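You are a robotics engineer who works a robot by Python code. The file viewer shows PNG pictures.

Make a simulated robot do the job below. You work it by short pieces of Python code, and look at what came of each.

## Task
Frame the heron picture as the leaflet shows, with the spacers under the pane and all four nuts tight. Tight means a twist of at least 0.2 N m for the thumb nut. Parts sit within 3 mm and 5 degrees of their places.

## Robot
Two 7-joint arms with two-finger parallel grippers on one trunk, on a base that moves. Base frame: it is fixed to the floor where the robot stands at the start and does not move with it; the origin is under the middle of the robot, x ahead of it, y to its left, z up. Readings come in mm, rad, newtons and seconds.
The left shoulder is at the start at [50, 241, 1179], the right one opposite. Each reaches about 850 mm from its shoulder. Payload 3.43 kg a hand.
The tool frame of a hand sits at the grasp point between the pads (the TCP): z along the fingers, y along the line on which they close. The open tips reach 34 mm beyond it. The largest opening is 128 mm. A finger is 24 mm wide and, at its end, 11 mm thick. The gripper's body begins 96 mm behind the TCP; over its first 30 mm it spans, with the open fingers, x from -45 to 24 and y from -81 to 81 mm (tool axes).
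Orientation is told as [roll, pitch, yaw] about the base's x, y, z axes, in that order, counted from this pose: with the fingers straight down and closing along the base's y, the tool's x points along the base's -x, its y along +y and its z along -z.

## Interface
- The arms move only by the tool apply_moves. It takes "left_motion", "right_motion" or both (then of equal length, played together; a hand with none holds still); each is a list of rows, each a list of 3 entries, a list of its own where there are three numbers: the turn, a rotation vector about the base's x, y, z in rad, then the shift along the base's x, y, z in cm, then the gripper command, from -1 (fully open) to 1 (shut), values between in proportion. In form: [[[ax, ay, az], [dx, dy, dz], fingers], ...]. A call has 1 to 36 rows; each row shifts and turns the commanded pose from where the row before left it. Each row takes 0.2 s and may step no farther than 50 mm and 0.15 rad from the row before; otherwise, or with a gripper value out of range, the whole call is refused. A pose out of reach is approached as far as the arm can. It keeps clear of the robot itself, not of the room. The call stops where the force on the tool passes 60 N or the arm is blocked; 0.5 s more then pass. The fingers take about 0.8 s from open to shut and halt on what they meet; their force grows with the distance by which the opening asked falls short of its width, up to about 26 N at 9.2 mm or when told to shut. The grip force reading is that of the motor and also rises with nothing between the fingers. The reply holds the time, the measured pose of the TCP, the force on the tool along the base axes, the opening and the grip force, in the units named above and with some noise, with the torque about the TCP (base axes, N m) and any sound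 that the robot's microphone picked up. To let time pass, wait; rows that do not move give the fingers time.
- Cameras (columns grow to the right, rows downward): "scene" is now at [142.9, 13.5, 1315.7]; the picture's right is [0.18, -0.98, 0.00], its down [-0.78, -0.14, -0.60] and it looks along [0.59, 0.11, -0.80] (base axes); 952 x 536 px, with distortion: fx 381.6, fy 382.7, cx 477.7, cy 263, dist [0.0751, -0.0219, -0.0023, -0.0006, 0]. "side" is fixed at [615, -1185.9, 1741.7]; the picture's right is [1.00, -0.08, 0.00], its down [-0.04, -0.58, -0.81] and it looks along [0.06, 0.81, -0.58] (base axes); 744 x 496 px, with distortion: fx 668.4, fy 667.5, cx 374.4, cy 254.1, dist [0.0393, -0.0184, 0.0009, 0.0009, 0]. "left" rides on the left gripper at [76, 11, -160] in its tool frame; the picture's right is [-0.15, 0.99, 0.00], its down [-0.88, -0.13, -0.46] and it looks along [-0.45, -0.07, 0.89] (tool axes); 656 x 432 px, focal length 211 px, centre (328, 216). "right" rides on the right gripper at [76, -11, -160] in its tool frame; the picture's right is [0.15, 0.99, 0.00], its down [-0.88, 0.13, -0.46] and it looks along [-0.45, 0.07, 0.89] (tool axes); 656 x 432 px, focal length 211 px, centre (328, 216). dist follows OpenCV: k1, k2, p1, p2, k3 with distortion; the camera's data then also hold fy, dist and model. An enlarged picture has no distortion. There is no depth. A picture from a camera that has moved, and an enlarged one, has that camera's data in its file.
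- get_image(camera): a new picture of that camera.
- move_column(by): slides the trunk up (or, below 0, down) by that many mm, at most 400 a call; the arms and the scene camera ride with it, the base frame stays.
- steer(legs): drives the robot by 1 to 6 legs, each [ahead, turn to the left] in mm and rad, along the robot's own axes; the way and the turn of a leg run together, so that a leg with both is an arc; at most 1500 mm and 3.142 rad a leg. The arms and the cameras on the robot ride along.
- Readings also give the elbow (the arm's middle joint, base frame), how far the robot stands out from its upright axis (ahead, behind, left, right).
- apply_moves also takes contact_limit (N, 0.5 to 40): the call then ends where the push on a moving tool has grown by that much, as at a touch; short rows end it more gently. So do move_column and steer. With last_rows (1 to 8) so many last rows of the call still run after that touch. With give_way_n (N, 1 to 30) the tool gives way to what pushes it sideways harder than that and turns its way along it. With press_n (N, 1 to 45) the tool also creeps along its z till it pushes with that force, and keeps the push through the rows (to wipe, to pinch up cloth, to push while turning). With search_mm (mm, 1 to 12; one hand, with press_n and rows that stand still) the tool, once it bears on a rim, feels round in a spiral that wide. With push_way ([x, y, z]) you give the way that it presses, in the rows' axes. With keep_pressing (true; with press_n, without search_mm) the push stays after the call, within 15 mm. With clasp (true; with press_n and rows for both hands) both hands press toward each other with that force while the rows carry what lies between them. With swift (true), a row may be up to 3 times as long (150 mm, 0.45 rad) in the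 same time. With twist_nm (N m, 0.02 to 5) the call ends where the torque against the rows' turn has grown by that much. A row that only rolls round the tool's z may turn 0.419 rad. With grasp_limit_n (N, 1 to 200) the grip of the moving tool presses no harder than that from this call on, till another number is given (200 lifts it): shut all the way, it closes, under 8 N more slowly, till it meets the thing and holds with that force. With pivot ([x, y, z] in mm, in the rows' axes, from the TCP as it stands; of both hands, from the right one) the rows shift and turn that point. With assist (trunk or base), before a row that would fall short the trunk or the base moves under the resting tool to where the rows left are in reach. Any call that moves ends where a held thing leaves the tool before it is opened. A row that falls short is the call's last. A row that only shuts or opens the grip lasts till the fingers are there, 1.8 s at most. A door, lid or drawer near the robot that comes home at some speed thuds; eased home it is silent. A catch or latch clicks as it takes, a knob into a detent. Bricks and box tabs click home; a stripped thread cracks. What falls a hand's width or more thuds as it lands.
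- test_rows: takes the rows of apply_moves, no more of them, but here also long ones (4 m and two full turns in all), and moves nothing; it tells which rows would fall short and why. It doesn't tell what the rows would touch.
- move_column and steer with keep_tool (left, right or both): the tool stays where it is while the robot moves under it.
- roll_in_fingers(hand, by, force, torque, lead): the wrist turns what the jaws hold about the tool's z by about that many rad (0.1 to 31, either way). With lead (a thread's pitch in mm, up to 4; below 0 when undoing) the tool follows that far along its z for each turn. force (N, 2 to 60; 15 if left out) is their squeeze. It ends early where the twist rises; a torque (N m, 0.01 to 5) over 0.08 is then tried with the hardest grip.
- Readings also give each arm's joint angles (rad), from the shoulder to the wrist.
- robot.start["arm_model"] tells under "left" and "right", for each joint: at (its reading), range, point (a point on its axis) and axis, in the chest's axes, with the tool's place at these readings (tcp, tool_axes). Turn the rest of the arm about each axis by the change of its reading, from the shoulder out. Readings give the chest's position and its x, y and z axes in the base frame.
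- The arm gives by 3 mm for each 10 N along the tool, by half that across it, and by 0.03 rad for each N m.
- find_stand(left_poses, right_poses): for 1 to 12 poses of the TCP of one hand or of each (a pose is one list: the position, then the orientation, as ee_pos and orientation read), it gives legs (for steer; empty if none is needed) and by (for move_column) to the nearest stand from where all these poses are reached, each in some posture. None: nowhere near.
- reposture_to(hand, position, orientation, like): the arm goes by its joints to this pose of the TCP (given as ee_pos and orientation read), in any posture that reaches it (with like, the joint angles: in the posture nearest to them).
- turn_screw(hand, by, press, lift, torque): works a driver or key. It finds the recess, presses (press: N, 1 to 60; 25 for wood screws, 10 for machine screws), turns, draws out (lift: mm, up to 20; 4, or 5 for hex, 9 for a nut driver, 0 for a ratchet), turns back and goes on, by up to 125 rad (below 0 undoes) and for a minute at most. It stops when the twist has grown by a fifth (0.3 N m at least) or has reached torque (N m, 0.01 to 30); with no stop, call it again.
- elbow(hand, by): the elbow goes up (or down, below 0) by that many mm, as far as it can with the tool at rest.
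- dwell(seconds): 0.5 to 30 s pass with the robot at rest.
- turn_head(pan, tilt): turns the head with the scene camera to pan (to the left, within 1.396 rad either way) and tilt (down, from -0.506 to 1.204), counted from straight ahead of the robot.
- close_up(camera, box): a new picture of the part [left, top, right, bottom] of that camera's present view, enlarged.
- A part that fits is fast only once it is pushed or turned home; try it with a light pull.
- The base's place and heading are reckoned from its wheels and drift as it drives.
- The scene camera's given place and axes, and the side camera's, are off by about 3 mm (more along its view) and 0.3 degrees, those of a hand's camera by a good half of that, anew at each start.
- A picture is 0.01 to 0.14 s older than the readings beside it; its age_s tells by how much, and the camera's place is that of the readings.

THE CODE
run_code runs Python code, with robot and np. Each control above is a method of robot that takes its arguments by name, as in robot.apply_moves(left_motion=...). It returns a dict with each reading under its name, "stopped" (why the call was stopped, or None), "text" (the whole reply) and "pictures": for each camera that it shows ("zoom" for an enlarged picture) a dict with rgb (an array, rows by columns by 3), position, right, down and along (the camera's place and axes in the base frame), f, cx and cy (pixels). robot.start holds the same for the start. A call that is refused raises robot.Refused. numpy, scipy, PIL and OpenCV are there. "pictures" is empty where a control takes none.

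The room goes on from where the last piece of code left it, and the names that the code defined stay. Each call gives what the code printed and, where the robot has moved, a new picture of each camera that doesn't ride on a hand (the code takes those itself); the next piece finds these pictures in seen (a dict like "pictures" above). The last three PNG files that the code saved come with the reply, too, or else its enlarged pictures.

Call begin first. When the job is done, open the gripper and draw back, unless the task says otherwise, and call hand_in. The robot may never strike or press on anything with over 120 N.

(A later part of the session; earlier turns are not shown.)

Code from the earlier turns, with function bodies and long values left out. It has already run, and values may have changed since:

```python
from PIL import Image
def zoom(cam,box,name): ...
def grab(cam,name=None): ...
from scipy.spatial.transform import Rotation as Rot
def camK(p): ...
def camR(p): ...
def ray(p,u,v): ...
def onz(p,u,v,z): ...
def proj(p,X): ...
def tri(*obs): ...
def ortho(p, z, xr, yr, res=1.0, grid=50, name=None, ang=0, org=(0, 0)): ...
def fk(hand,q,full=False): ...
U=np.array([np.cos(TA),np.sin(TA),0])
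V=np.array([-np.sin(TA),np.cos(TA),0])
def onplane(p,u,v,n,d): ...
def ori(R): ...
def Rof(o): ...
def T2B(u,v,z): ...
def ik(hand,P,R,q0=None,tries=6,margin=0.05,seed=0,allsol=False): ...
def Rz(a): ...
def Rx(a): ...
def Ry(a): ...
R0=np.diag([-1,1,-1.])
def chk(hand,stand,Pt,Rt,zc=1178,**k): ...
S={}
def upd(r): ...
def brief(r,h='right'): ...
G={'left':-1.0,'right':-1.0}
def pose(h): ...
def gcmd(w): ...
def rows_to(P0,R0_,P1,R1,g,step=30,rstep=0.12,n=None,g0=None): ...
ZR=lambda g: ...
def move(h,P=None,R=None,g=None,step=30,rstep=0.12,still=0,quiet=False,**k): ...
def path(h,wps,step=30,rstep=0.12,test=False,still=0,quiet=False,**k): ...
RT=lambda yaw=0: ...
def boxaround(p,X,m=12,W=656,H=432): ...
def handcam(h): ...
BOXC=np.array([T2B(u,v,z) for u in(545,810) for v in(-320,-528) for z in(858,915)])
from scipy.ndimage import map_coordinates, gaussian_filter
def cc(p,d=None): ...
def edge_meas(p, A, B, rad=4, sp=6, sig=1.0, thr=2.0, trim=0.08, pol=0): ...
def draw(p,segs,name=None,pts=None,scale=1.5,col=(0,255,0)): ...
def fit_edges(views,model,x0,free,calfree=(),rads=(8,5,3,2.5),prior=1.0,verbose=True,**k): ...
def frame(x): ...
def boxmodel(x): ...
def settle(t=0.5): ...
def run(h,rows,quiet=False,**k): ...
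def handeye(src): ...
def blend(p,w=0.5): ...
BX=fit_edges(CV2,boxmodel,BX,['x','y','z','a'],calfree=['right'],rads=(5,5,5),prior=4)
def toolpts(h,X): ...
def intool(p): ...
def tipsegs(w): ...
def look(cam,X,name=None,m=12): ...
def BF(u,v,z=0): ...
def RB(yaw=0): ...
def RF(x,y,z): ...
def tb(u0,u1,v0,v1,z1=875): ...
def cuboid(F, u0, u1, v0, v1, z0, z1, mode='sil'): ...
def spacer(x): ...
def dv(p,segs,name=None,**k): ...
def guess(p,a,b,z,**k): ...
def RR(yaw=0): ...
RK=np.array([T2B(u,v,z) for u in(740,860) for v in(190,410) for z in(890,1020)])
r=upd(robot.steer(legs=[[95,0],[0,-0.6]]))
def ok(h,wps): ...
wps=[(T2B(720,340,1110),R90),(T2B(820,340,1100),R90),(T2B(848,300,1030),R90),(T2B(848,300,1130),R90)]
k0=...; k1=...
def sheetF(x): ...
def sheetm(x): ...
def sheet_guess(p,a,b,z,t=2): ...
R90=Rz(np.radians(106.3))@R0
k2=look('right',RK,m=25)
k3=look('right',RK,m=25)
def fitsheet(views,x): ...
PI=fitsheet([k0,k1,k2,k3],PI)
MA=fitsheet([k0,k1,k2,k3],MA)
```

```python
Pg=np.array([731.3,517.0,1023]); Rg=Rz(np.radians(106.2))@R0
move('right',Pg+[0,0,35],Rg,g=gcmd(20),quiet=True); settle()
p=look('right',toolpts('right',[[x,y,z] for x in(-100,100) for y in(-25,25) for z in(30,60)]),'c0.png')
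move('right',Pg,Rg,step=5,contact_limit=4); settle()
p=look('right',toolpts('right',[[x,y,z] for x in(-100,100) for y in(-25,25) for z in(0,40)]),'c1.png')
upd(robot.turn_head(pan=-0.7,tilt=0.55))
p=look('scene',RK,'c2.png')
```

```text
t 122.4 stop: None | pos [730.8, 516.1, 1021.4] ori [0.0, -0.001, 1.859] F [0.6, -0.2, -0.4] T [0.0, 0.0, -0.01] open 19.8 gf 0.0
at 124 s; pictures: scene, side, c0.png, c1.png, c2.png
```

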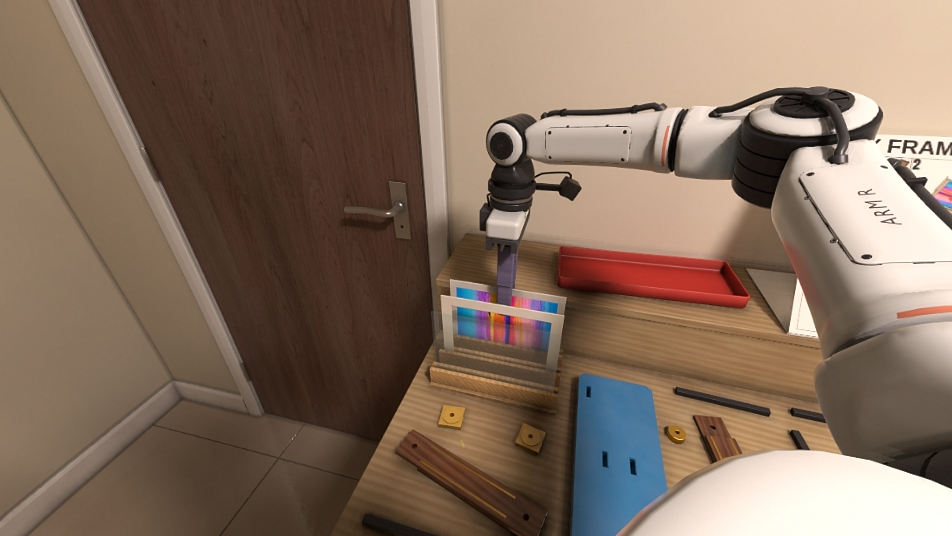

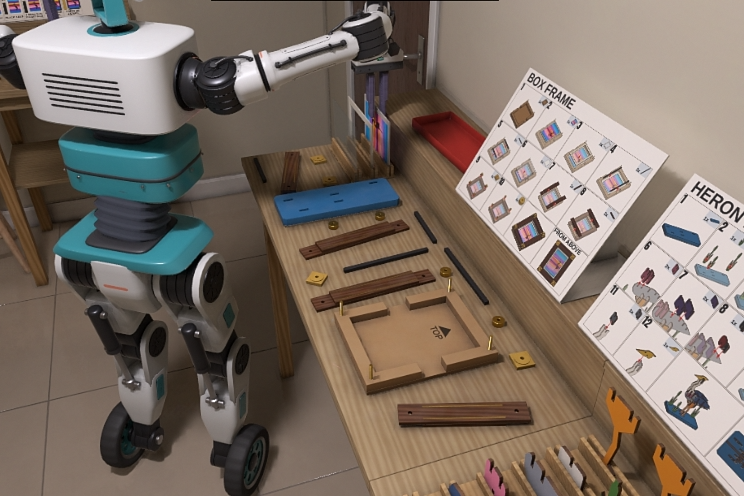

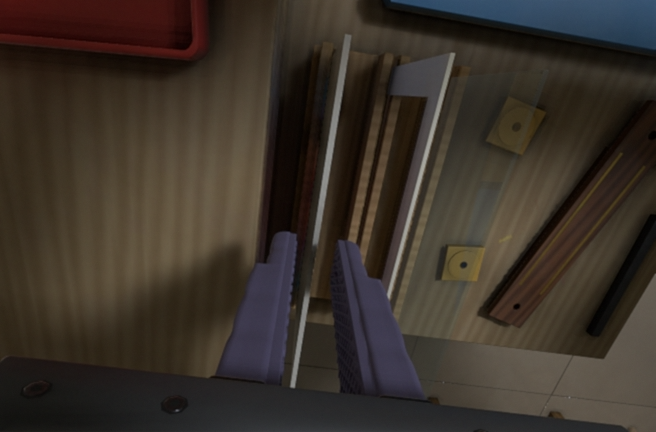

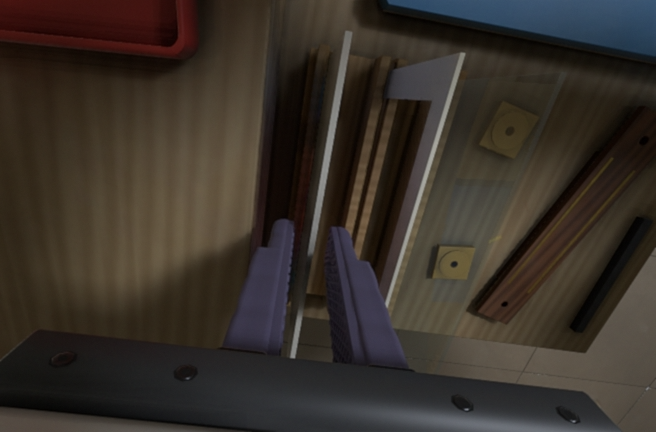

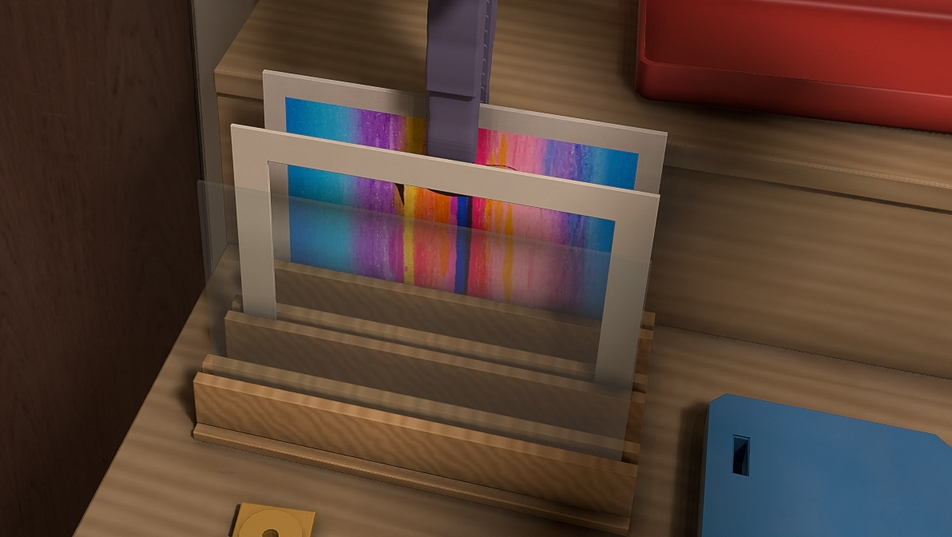

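```python
ks=p
for nm,a,b in[('picR',(263,62),(667,132)),('picL',(284,396),(263,70)),('matR',(355,77),(659,194)),('matL',(348,404),(231,124))]:
    X,e=tri((cc(k0),*a),(cc(ks),*b)); print(nm,X,e,pose('right')[1].T@(X-pose('right')[0]))
def grip(h,w=None,**k):
    g=1.0 if w is None else gcmd(w)
    return run(h,[ZR(g)],**k)
grip('right'); r=settle(); print(r['right_mean force'],r['right_opening'])
P,R=pose('right')
r=move('right',P+[0,0,50],Rg,step=5,contact_limit=6); r=settle(); print(r['right_mean force'],r['right_opening'])
```

```text
picR [ 756.63  418.89 1013.26] [0.4, 0.4] [100.46   2.84   8.34]
picL [ 701.06  611.86 1011.  ] [0.6, 0.6] [-100.35    1.27   10.8 ]
matR [ 710.99  405.33 1013.33] [0.2, 0.2] [100.48  50.45   8.27]
matL [ 654.42  597.74 1011.78] [0.4, 0.4] [-100.07   50.     10.02]
t 124.8 stop: None | pos [730.8, 516.0, 1021.7] ori [0.0, -0.001, 1.859] F [-0.2, 0.3, 0.9] T [0.0, -0.01, -0.06] open 2.1 gf 26.0
[0.07, 0.02, -0.23] 2.3
t 127.8 stop: None | pos [730.6, 516.7, 1072.0] ori [0.0, -0.001, 1.859] F [-0.6, -0.1, -0.8] T [0.02, 0.0, 0.01] open 2.3 gf 25.8
[0.1, 0.3, -0.52] 2.3
at 128 s; pictures: scene, side
```

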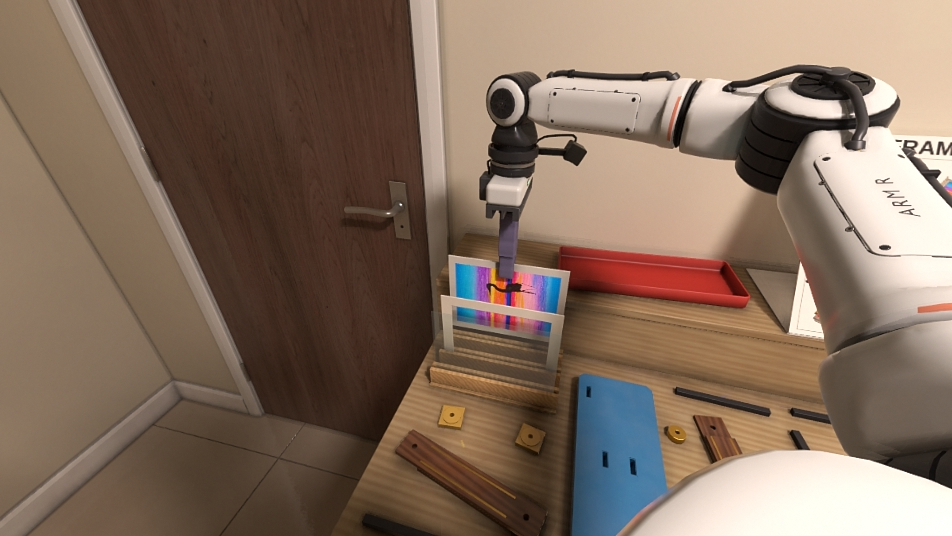

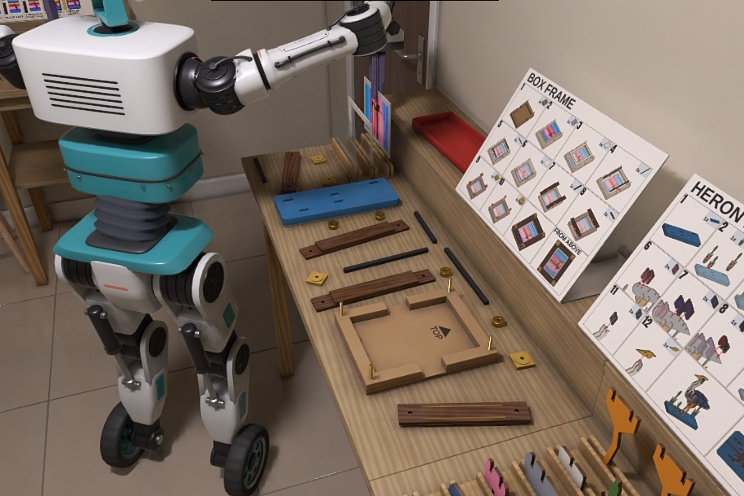

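```python
def ok(h,wps):
    P0,Rc=pose(h); rows=[]
    for w in wps:
        rows+=rows_to(P0,Rc,np.array(w[0],float),w[1],G[h],n=1 if np.linalg.norm(Rot.from_matrix(w[1]@Rc.T).as_rotvec())<3 else 2); P0,Rc=np.array(w[0],float),w[1]
    t=robot.test_rows(**{h+'_motion':rows})['text']
    good='every row is in reach' in t
    if not good: print(t)
    return good
P,R=pose('right')
wps=[(np.r_[P[:2],1190],Rg),(RF(440,-200,1190),RR(0))]
if ok('right',wps):
    path('right',wps[:1],step=15); path('right',wps[1:],step=20,rstep=0.06); print(S['right_joint angles'])
```

```text
t 130.3 stop: None | pos [729.0, 517.4, 1191.6] ori [-0.001, 0.005, 1.85] F [-0.5, 0.4, -0.2] T [-0.04, -0.01, -0.01] open 2.3 gf 25.9
t 133.3 stop: None | pos [485.6, 521.2, 1188.0] ori [0.001, -0.004, 1.238] F [-0.2, 0.0, -0.9] T [0.0, 0.02, 0.0] open 2.3 gf 26.2
[2.365, 0.681, -2.007, 1.676, 2.166, -1.62, 0.878]
at 133 s; pictures: scene, side
```

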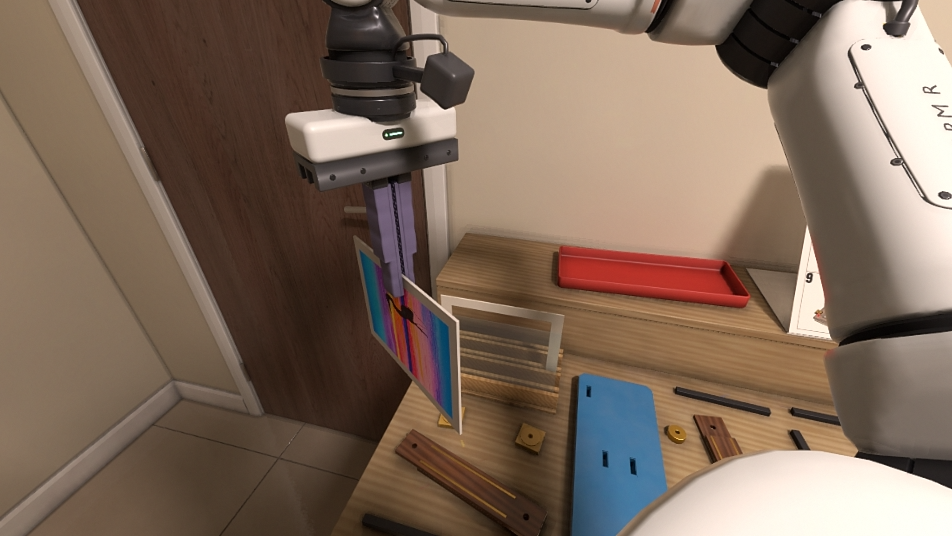

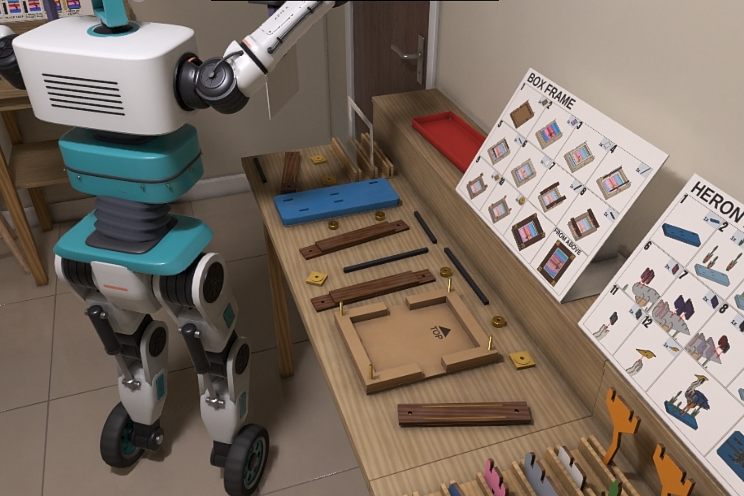

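```python
r=upd(robot.steer(legs=[[0,0.6],[-450,0],[0,-np.pi/2],[45,0]])); print(r['stopped'],r['robot x, y, heading'],r['right_opening'])
r=upd(robot.turn_head(pan=-0.2,tilt=1.0)); settle()
s0=look('scene',BOXC,m=20)
draw(s0,boxmodel(BX),'c0.png',scale=1);
```

```text
None [314.6, -242.5, 0.291] 2.3
at 144 s; pictures: scene, side, c0.png
```

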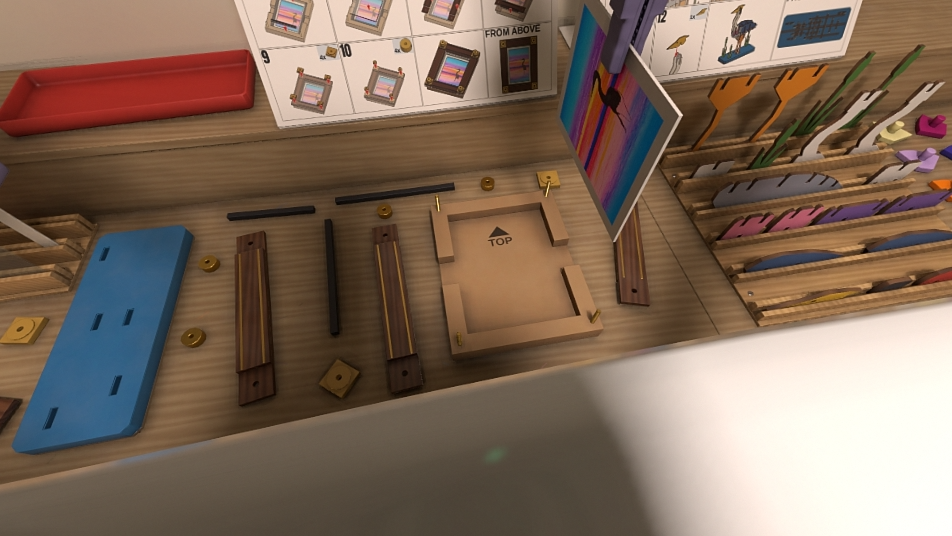

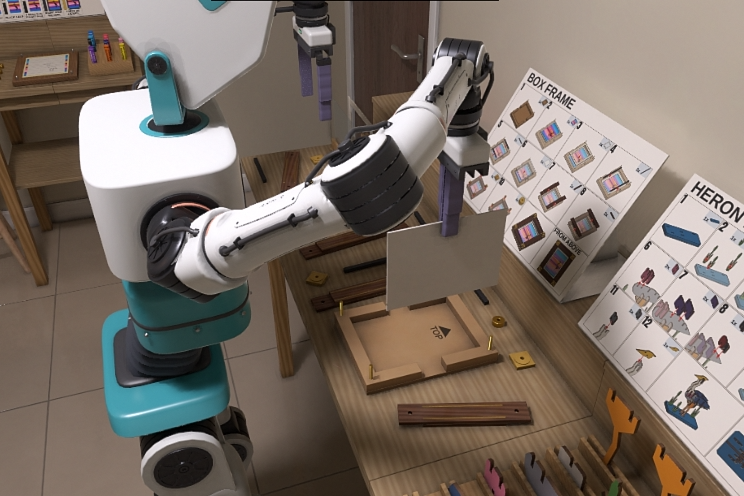

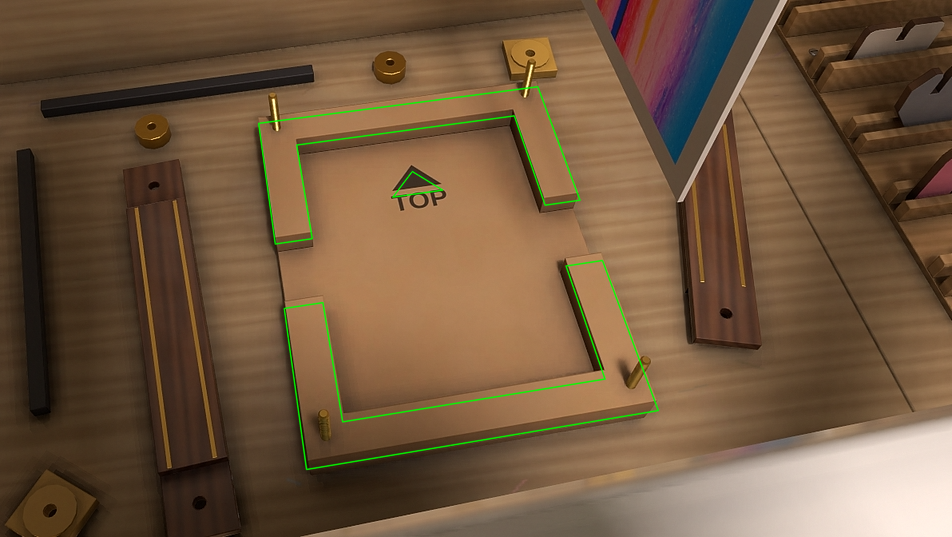

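```python
def coarse(p,model,x,rng=10,st=1.5,angs=(0,)):
    if 'gm' not in p:
        g=gaussian_filter(p['rgb'].astype(float),(1.5,1.5,0)); p['gx']=np.gradient(g,axis=1); p['gy']=np.gradient(g,axis=0); p['gm']=1
    q=cc(p); best=None
    for da in angs:
        xx=dict(x); xx['a']+=da; sg=[s for s in model(xx) if len(s)<3 or s[2] is None or s[2](q['position'])]
        X=[];N=[]
        for s in sg:
            n=max(2,int(np.linalg.norm(s[1]-s[0])/5)); X.append(np.linspace(s[0],s[1],n+2)[1:-1]); a,b=proj(q,[s[0],s[1]]); d=(b-a)/(np.linalg.norm(b-a)+1e-9); N.append(np.tile([-d[1],d[0]],(n,1)))
        X=np.concatenate(X); N=np.concatenate(N); H,W=p['rgb'].shape[:2]
        for dx in np.arange(-rng,rng+.1,st):
            for dy in np.arange(-rng,rng+.1,st):
                uv=np.round(proj(q,X+[dx,dy,0])).astype(int); m=(uv[:,0]>=0)&(uv[:,0]<W)&(uv[:,1]>=0)&(uv[:,1]<H)
                g=p['gx'][uv[m,1],uv[m,0]]*N[m,:1]+p['gy'][uv[m,1],uv[m,0]]*N[m,1:]
                sc=np.minimum(np.linalg.norm(g,axis=1),8).sum()
                if best is None or sc>best[0]: best=(sc,dx,dy,da)
    xx=dict(x); xx['x']+=best[1]; xx['y']+=best[2]; xx['a']+=best[3]; return xx
BX=coarse(s0,boxmodel,BX,angs=(-1,-0.5,0,0.5,1))
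BX=fit_edges([s0],boxmodel,BX,['x','y','a'],rads=(3,2.5))
def Rtilt(th): return Rz(np.radians(BX['a']))@Rx(np.pi/2-th)@R0   # th: angle of the fingers below the horizontal, pointing to the left
th=np.radians(45)
def sheetpose(vh,zh,th,reach=160.,du=0):
    R=Rtilt(th); return BF(du,vh,zh)-R[:,2]*reach,R
wp=sheetpose(70,45,th)
if ok('right',[wp,sheetpose(75,-17,th)]):
    path('right',[wp],step=15,rstep=0.06); settle(); print(S['right_joint angles'],S['right_elbow'])
    SH=np.array([[x,0,z] for x in(-100,100) for z in(10,160)])
    h1=look('right',np.r_[toolpts('right',SH),BOXC],'c0.png'); s1=look('scene',np.r_[toolpts('right',SH),BOXC],'c1.png')
```

```text
{'x': np.float64(759.76), 'y': np.float64(-238.16), 'a': np.float64(15.82)} n 384 med [0.25] {}
t 147.2 stop: None | pos [770.9, -281.4, 1037.0] ori [0.787, 0.001, 0.28] F [-0.6, -0.3, -0.8] T [-0.05, -0.01, 0.02] open 2.3 gf 26.0
[1.838, 1.143, -1.96, 1.915, 2.321, -0.93, 0.466] [648.6, -687.5, 1250.5]
at 148 s; pictures: scene, side, c0.png, c1.png
```

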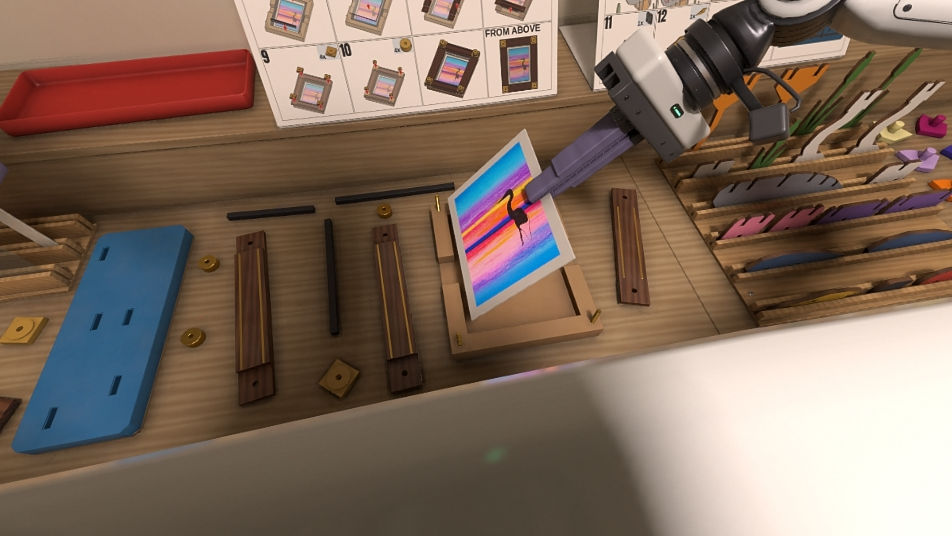

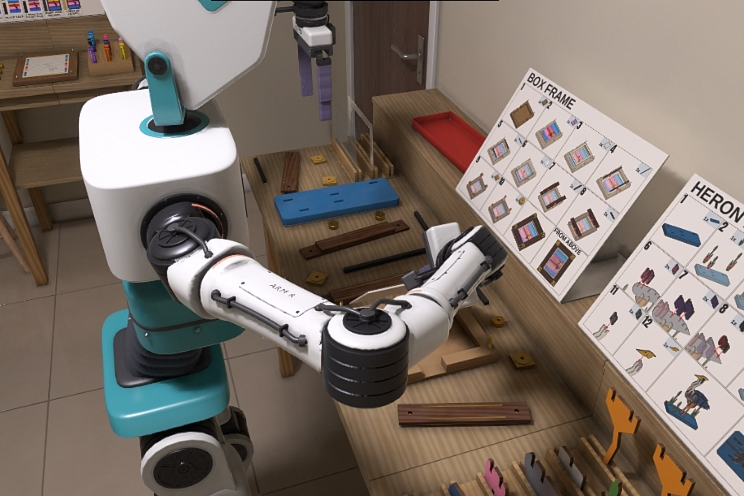

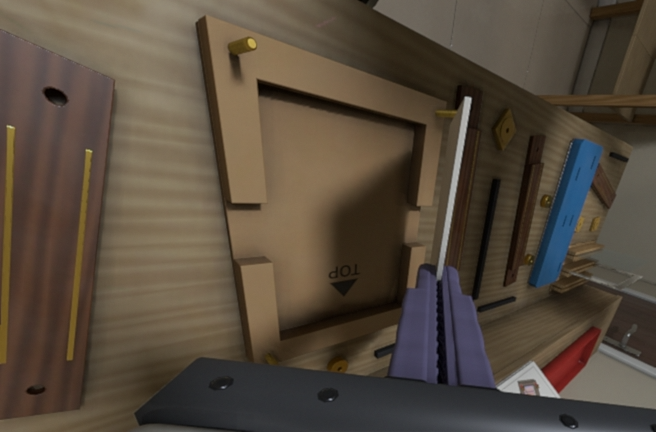

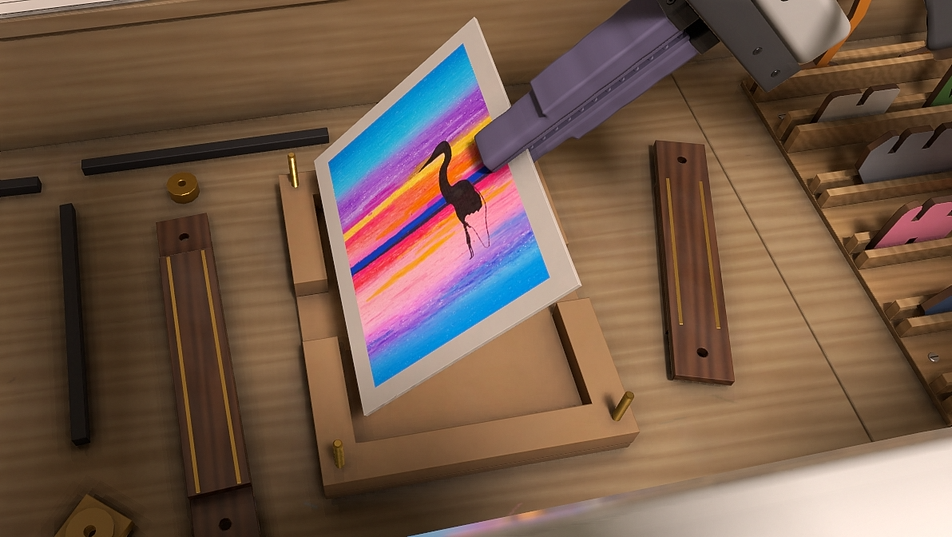

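```python
def heldF(x,PR):
    P,R=PR; Rl=Rot.from_rotvec(np.radians([x['rx'],x['ry'],x['rz']])).as_matrix(); O=np.array([x['cx'],x['cy'],x['cz']])
    return lambda a,b,c:P+R@(O+Rl@np.array([a,b,c],float))
def heldsheet(PR):
    # local origin: middle of the gripped edge
    return lambda x:cuboid(heldF(x,PR),-x['L']/2,x['L']/2,-x['t']/2,x['t']/2,0,x['W'])
HS=dict(cx=0,cy=0,cz=10,rx=0,ry=0,rz=0,L=200.5,W=150.5,t=2.3)
PR=pose('right'); s1['nomask']=1
HS=fit_edges([s1,h1],heldsheet(PR),HS,['cx','cy','cz','ry'],rads=(8,5,3))
HS=fit_edges([s1,h1],heldsheet(PR),HS,['cx','cy','cz','ry','rx','rz','L','W'],rads=(3,2.5))
Bh=fit_edges([h1],boxmodel,BX,['x','y','a'],rads=(3,2.5))
Bs=fit_edges([s1],boxmodel,BX,['x','y','a'],rads=(3,2.5))
dv(s1,heldsheet(PR)(HS)+boxmodel(Bs),'c0.png',scale=1.3); dv(h1,heldsheet(PR)(HS)+boxmodel(Bh),'c1.png');
```

```text
{'cx': np.float64(3.93), 'cy': np.float64(5.37), 'cz': np.float64(10.48), 'ry': np.float64(0.44)} n 204 med [0.19, 2.19] {}
{'cx': np.float64(5.61), 'cy': np.float64(5.86), 'cz': np.float64(10.25), 'ry': np.float64(0.32), 'rx': np.float64(-0.74), 'rz': np.float64(-0.43), 'L': np.float64(197.8), 'W': np.float64(148.67)} n 201 med [0.09, 0.11] {}
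{'x': np.float64(759.97), 'y': np.float64(-238.28), 'a': np.float64(15.55)} n 254 med [0.14] {}
{'x': np.float64(759.7), 'y': np.float64(-238.15), 'a': np.float64(15.81)} n 279 med [0.21] {}
at 148 s; pictures: c0.png, c1.png
```

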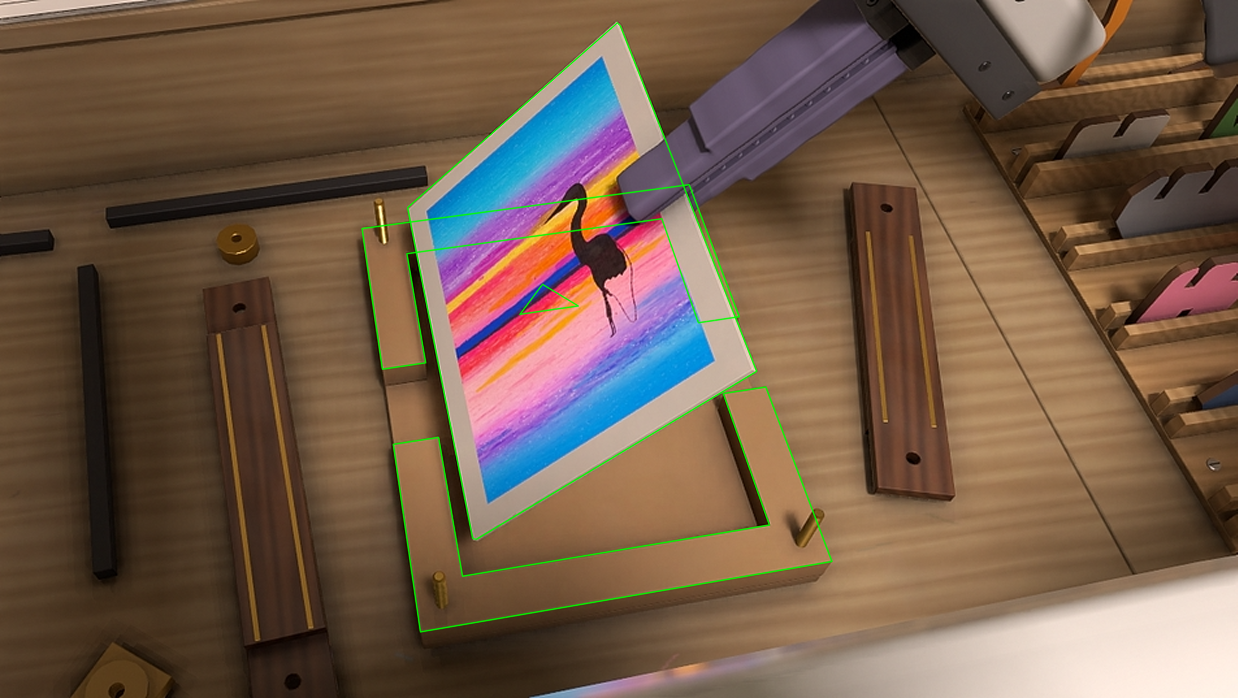

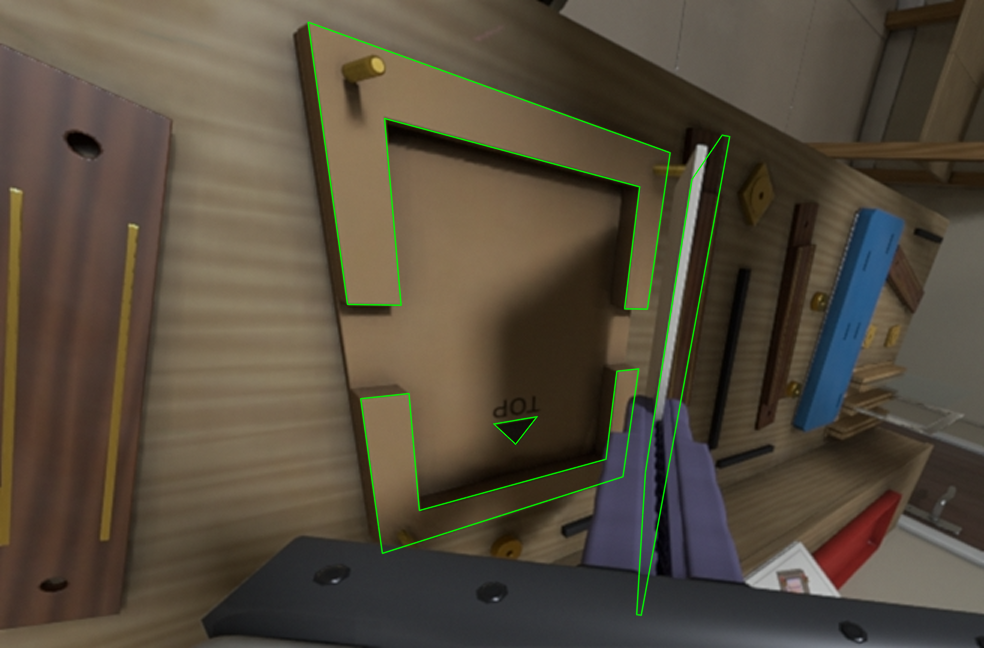

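```python
HS=dict(cx=0,cy=0,cz=10,rx=0,ry=0,rz=0,L=200.5,W=150.5,t=2.6)
Hs=fit_edges([s1],heldsheet(PR),HS,['cx','cz','ry','L','W'],rads=(10,6,3,2.5))
h2=look('right',toolpts('right',[[x,y,z] for x in(60,105) for y in(-8,8) for z in(5,165)]),m=6)
dv(h2,heldsheet(PR)(Hs),'c1.png'); dv(s1,heldsheet(PR)(Hs),'c0.png');
```

```text
{'cx': np.float64(-1.0), 'cz': np.float64(12.78), 'ry': np.float64(0.45), 'L': np.float64(203.14), 'W': np.float64(152.93)} n 159 med [0.13] {}
at 148 s; pictures: c1.png, c0.png
```

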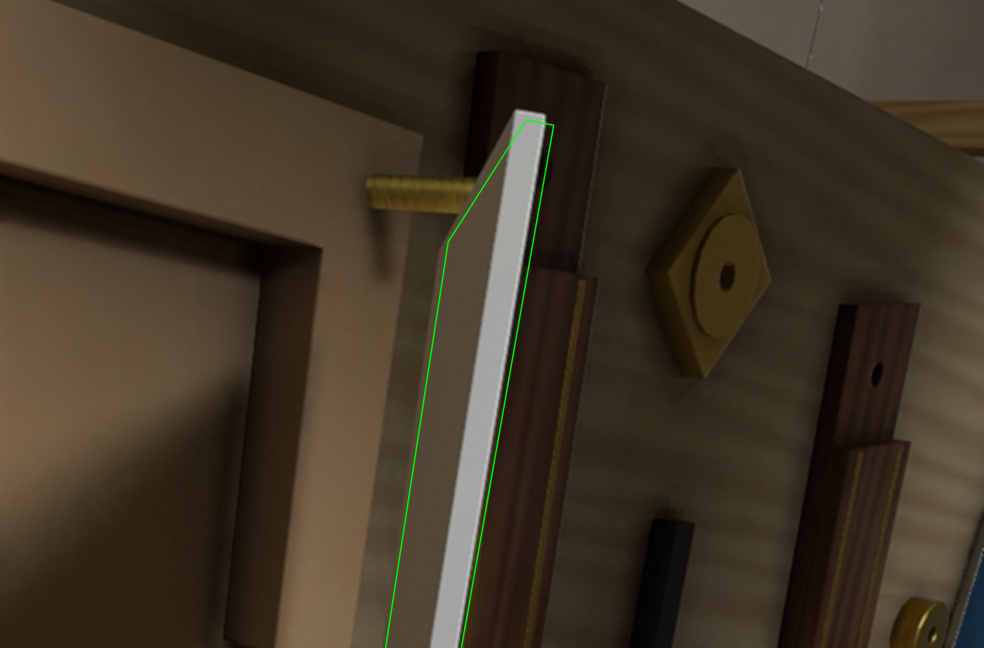

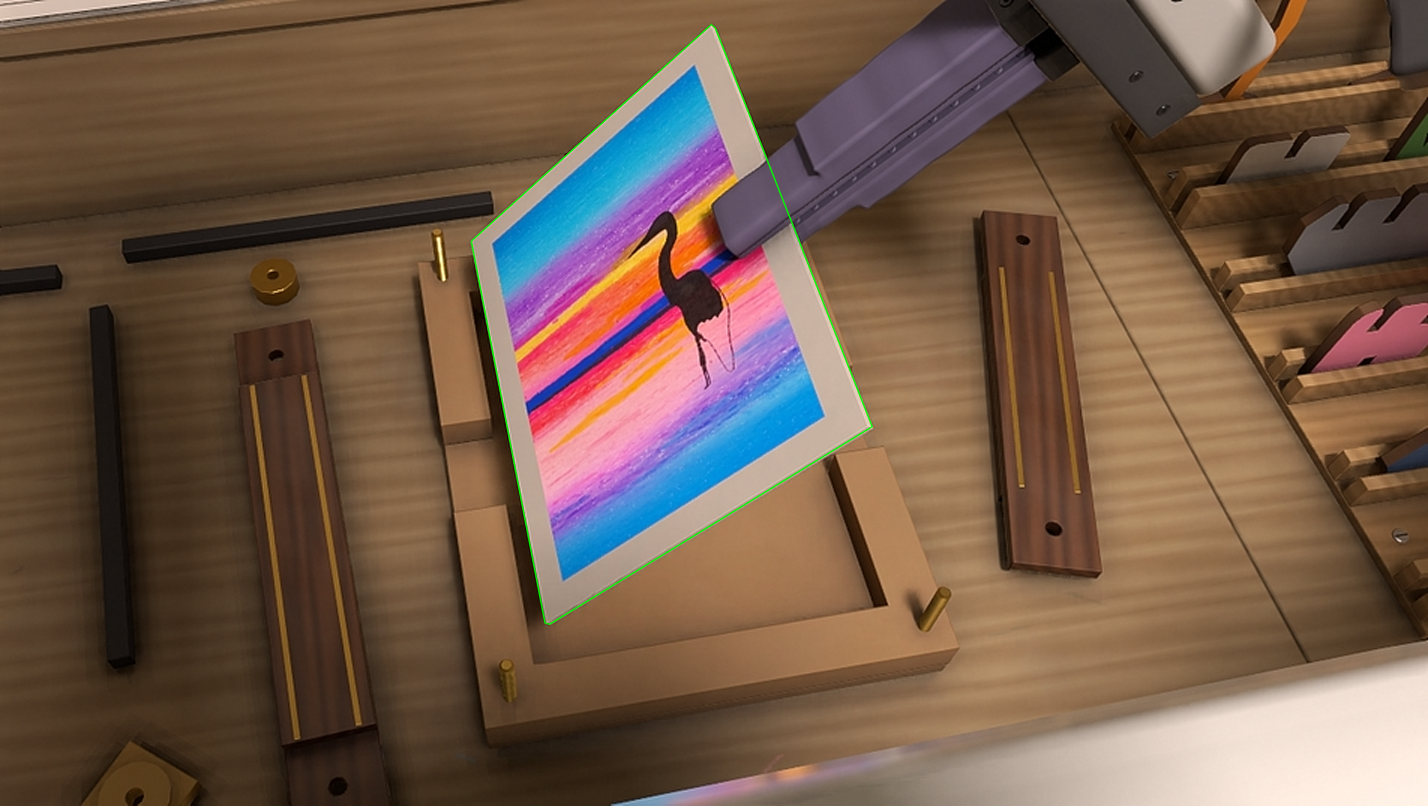

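```python
BX.update(x=759.85,y=-238.2,a=15.68)
def goto(h,P,R,tol=0.6,rtol=0.004,n=2,quiet=True,**k):
    r=move(h,P,R,quiet=True,**k)
    if r['stopped']: return r
    r=settle(0.5)
    for i in range(n):
        Pc,Rc=pose(h); e=np.linalg.norm(Pc-P); er=np.linalg.norm(Rot.from_matrix(R@Rc.T).as_rotvec())
        if e<tol and er<rtol: break
        r=move(h,P,R,quiet=True,**{kk:v for kk,v in k.items() if kk!='g'})
        if r['stopped']: return r
        r=settle(0.5)
    if not quiet: brief(r,h)
    return r
def toB(X):
    a=np.radians(BX['a']); return (np.array(X,float)-BF(0,0,0))@Rz(a)
goto('right',*sheetpose(68,4,th,162,0.3),step=10,quiet=False)
PR=pose('right'); s1=look('scene',np.r_[toolpts('right',SH),BOXC]); s1['nomask']=1
H2=fit_edges([s1],heldsheet(PR),Hs,['cx','cz','ry','L','W'],rads=(5,3,2.5))
F=heldF(H2,PR); print([toB(F(a,0,H2['W'])) for a in(-H2['L']/2,H2['L']/2)])
Bs=fit_edges([s1],boxmodel,BX,['x','y','a'],rads=(3,2.5))
Image.fromarray(s1['rgb']).save('c0.png')
h2=look('right',np.array([BF(u,v,z) for u in(-125,-60) for v in(40,100) for z in(-17,10)]),'c1.png')
```

```text
t 151.7 stop: None | pos [774.2, -283.5, 997.1] ori [0.782, -0.003, 0.276] F [0.5, -0.3, -0.6] T [-0.05, 0.01, 0.0] open 2.3 gf 26.3
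{'cx': np.float64(-0.72), 'cz': np.float64(13.93), 'ry': np.float64(0.58), 'L': np.float64(203.81), 'W': np.float64(153.4)} n 163 med [0.11] {}
[array([102.71,  71.38,  -0.23]), array([-101.08,   69.45,    0.63])]
{'x': np.float64(759.62), 'y': np.float64(-238.18), 'a': np.float64(15.83)} n 308 med [0.3] {}
at 152 s; pictures: scene, side, c0.png, c1.png
```

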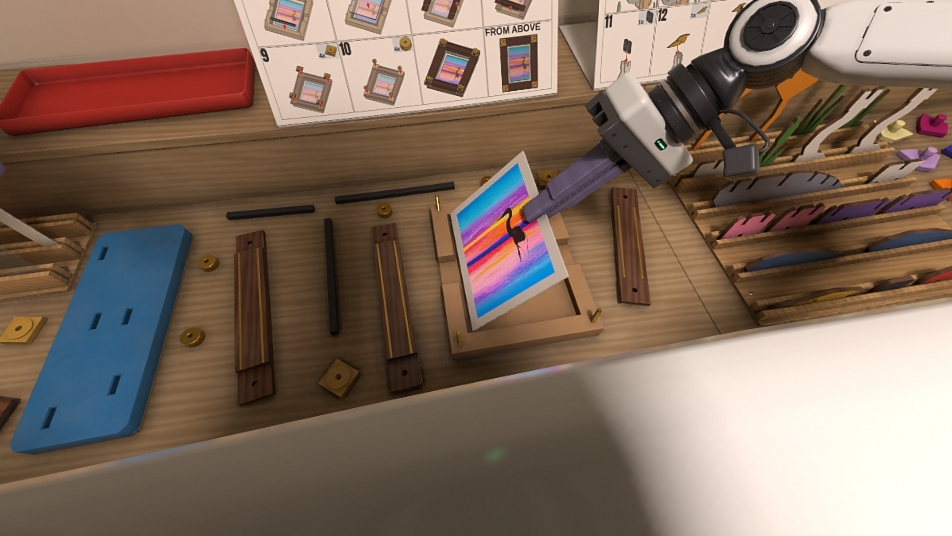

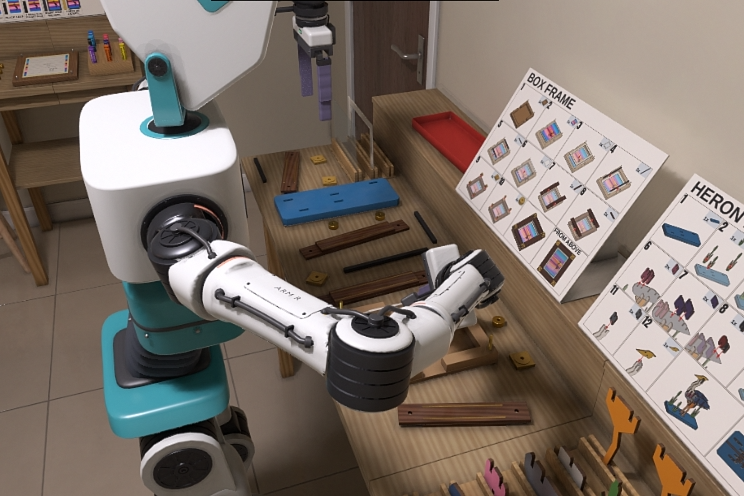

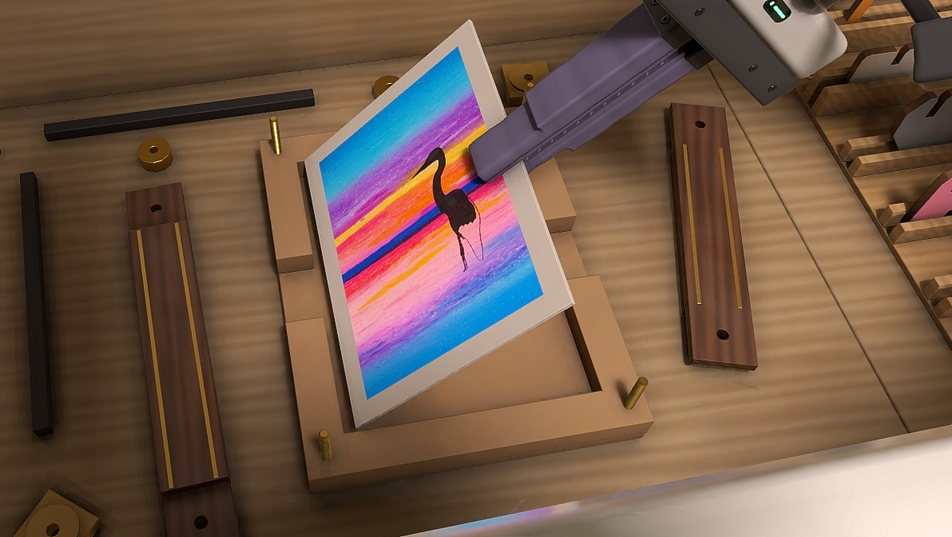

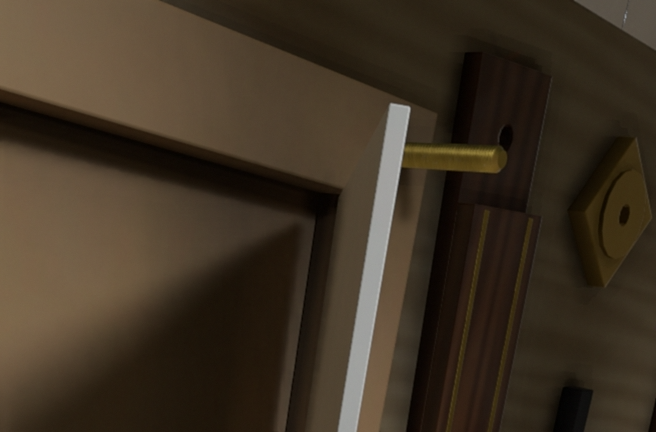

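```python
Image.fromarray(h2['rgb'][90:250,260:440]).resize((900,800),Image.BICUBIC).save('c0.png')
q=cc(h2)
for nm,px,z in[('wall',(335,193),0),('wall2',(200,154),0),('corner',(343,191),2),('corner',(343,191),5)]: print(nm,toB(onz(q,*px,BX['z']+z)))
qt=cc(intool(h2))
for px in[(343,191),(389,104),(409,107)]:
    print(px,[onplane(qt,*px,[0,0,1],z) for z in(11,162)])
```

```text
wall [-101.14   66.04    0.  ]
wall2 [-101.35   18.5     0.  ]
corner [-101.85   66.87    2.  ]
corner [-101.51   63.68    5.  ]
(343, 191) [array([90.72, -5.77, 11.  ]), array([102.43,  -0.64, 162.  ])]
(389, 104) [array([101.58,  -1.4 ,  11.  ]), array([123.01,   7.64, 162.  ])]
(409, 107) [array([101.67,   1.35,  11.  ]), array([123.17,  12.85, 162.  ])]
at 152 s; pictures: c0.png
```

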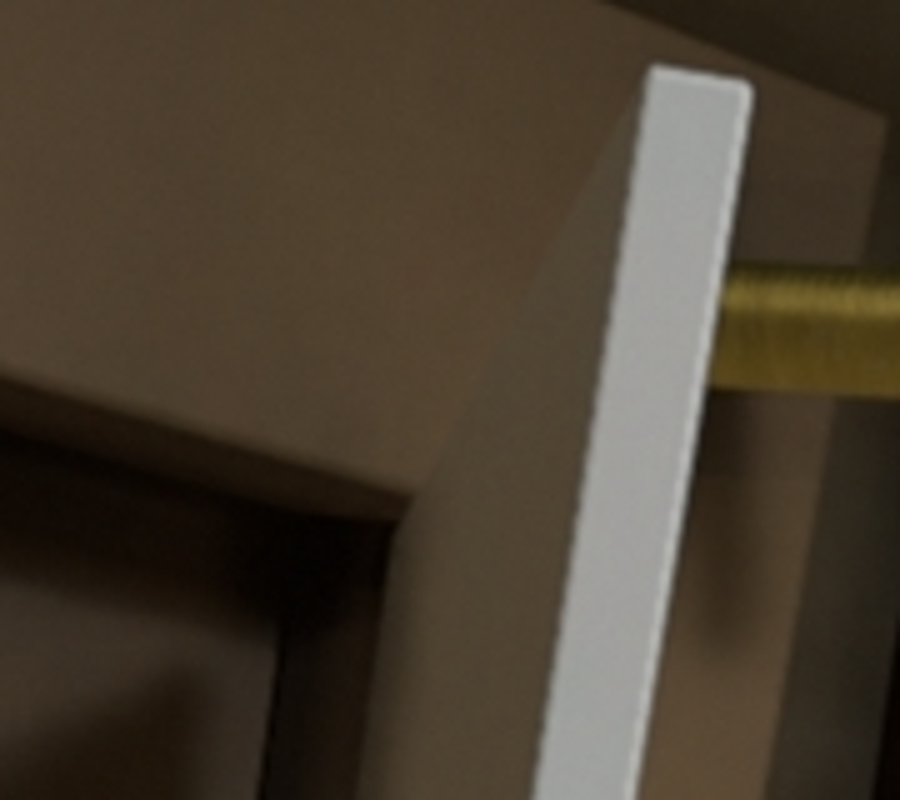

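```python
P,R=pose('right'); VB=BF(0,1,0)-BF(0,0,0); UB=BF(1,0,0)-BF(0,0,0)
r=move('right',P+[0,0,-13]+VB*3,R,step=2,contact_limit=2.0)
P,R=pose('right')
r=move('right',P+[0,0,-10],R,step=0.7,contact_limit=2.0); r=settle(); print(r['right_mean force'],r['right_wrist_torque'])
P,R=pose('right'); print(toB(P+R[:,2]*161))
s1=look('scene',np.r_[toolpts('right',SH),BOXC],'c0.png')
h2=look('right',np.array([BF(u,v,z) for u in(-125,125) for v in(40,100) for z in(-17,10)]),'c1.png')
```

```text
t 153.4 stop: None | pos [772.7, -279.2, 982.2] ori [0.782, -0.003, 0.278] F [-0.1, -0.6, -0.4] T [-0.02, -0.07, -0.01] open 2.3 gf 26.0
  >> ["stopped in row 9 (right hand): the force on the tool changed by as much as was asked; the commanded pose now lies on the row's line, as far along as the tool got"]
t 155.8 stop: stopped in row 9 (right hand): the force on the tool changed by as much as was asked; the commanded pose now lies on the row's line, as far along as the tool got | pos [773.5, -279.6, 978.4] ori [0.784, -0.004, 0.276] F [-0.1, -0.1, 0.8] T [0.03, 0.05, 0.01] open 2.3 gf 25.7
[0.01, 0.08, -0.11] [0.03, 0.06, 0.0]
[  2.14  70.14 -13.78]
at 156 s; pictures: scene, side, c0.png, c1.png
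```

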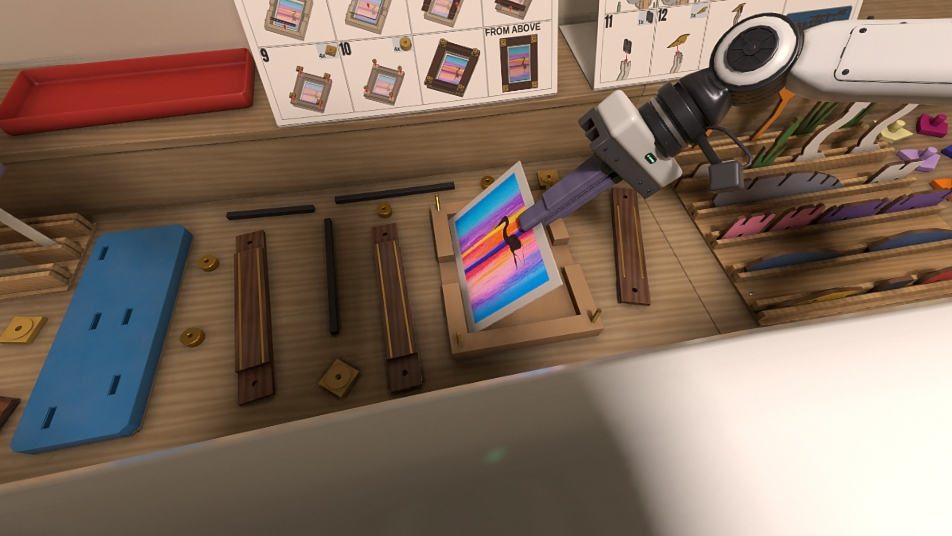

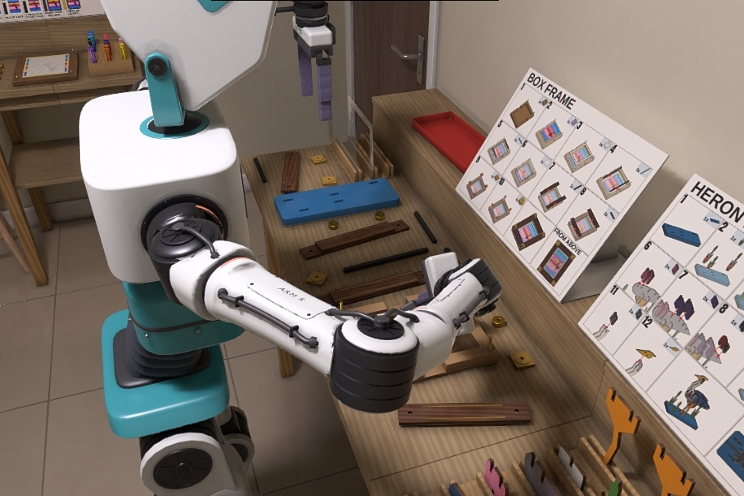

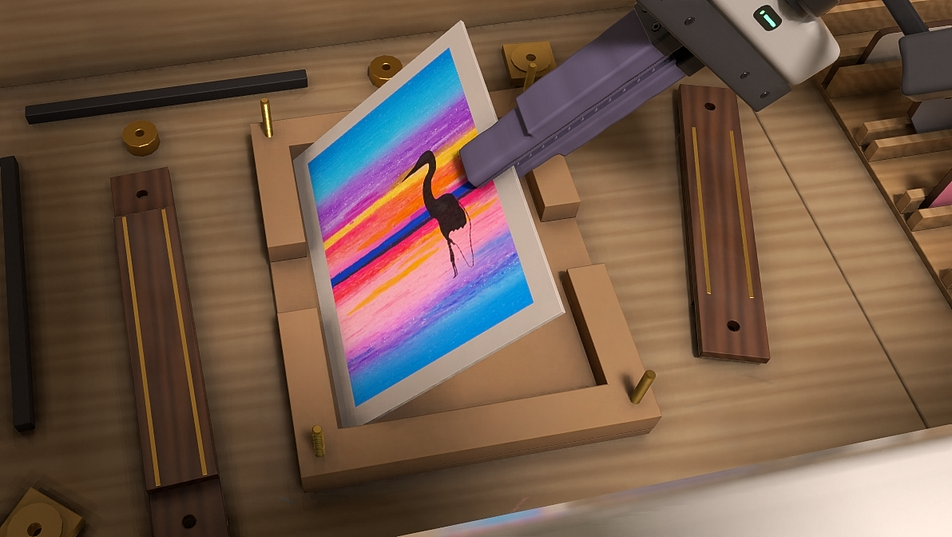

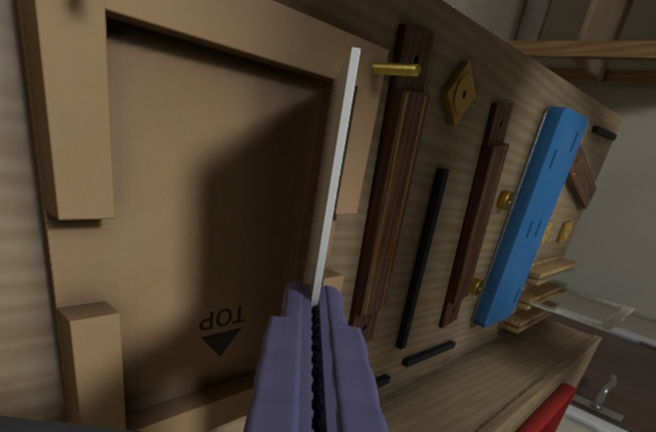

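```python
P,R=pose('right')
r=move('right',P+[0,0,0.8]-UB*1.0,R,quiet=True); settle(); P,R=pose('right')
r=move('right',P+VB*6,R,step=0.5,contact_limit=1.5); r=settle(); print(r['right_mean force'])
P,R=pose('right'); print(toB(P+R[:,2]*163))
s1=look('scene',np.r_[toolpts('right',SH),BOXC]); s1['nomask']=1; PR=pose('right')
Bs=fit_edges([s1],boxmodel,BX,['x','y','a'],rads=(3,2.5))
H2=fit_edges([s1],heldsheet(PR),H2,['cx','cz','ry'],rads=(4,2.5))
look('scene',np.array([BF(u,v,z) for u in(-110,110) for v in(50,100) for z in(-17,0)]),'c0.png',m=5);
```

```text
>> ["stopped in row 8 (right hand): the force on the tool changed by as much as was asked; the commanded pose now lies on the row's line, as far along as the tool got"]
t 159.4 stop: stopped in row 8 (right hand): the force on the tool changed by as much as was asked; the commanded pose now lies on the row's line, as far along as the tool got | pos [769.9, -278.0, 979.9] ori [0.781, -0.001, 0.275] F [-0.1, 0.4, -0.4] T [-0.03, 0.01, -0.02] open 2.3 gf 26.3
[0.17, 0.0, -0.35]
[ -0.89  73.72 -14.14]
{'x': np.float64(759.7), 'y': np.float64(-238.15), 'a': np.float64(15.82)} n 327 med [0.32] {}
{'cx': np.float64(-2.47), 'cz': np.float64(12.62), 'ry': np.float64(0.54)} n 164 med [0.18] {}
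at 160 s; pictures: scene, side, c0.png
```

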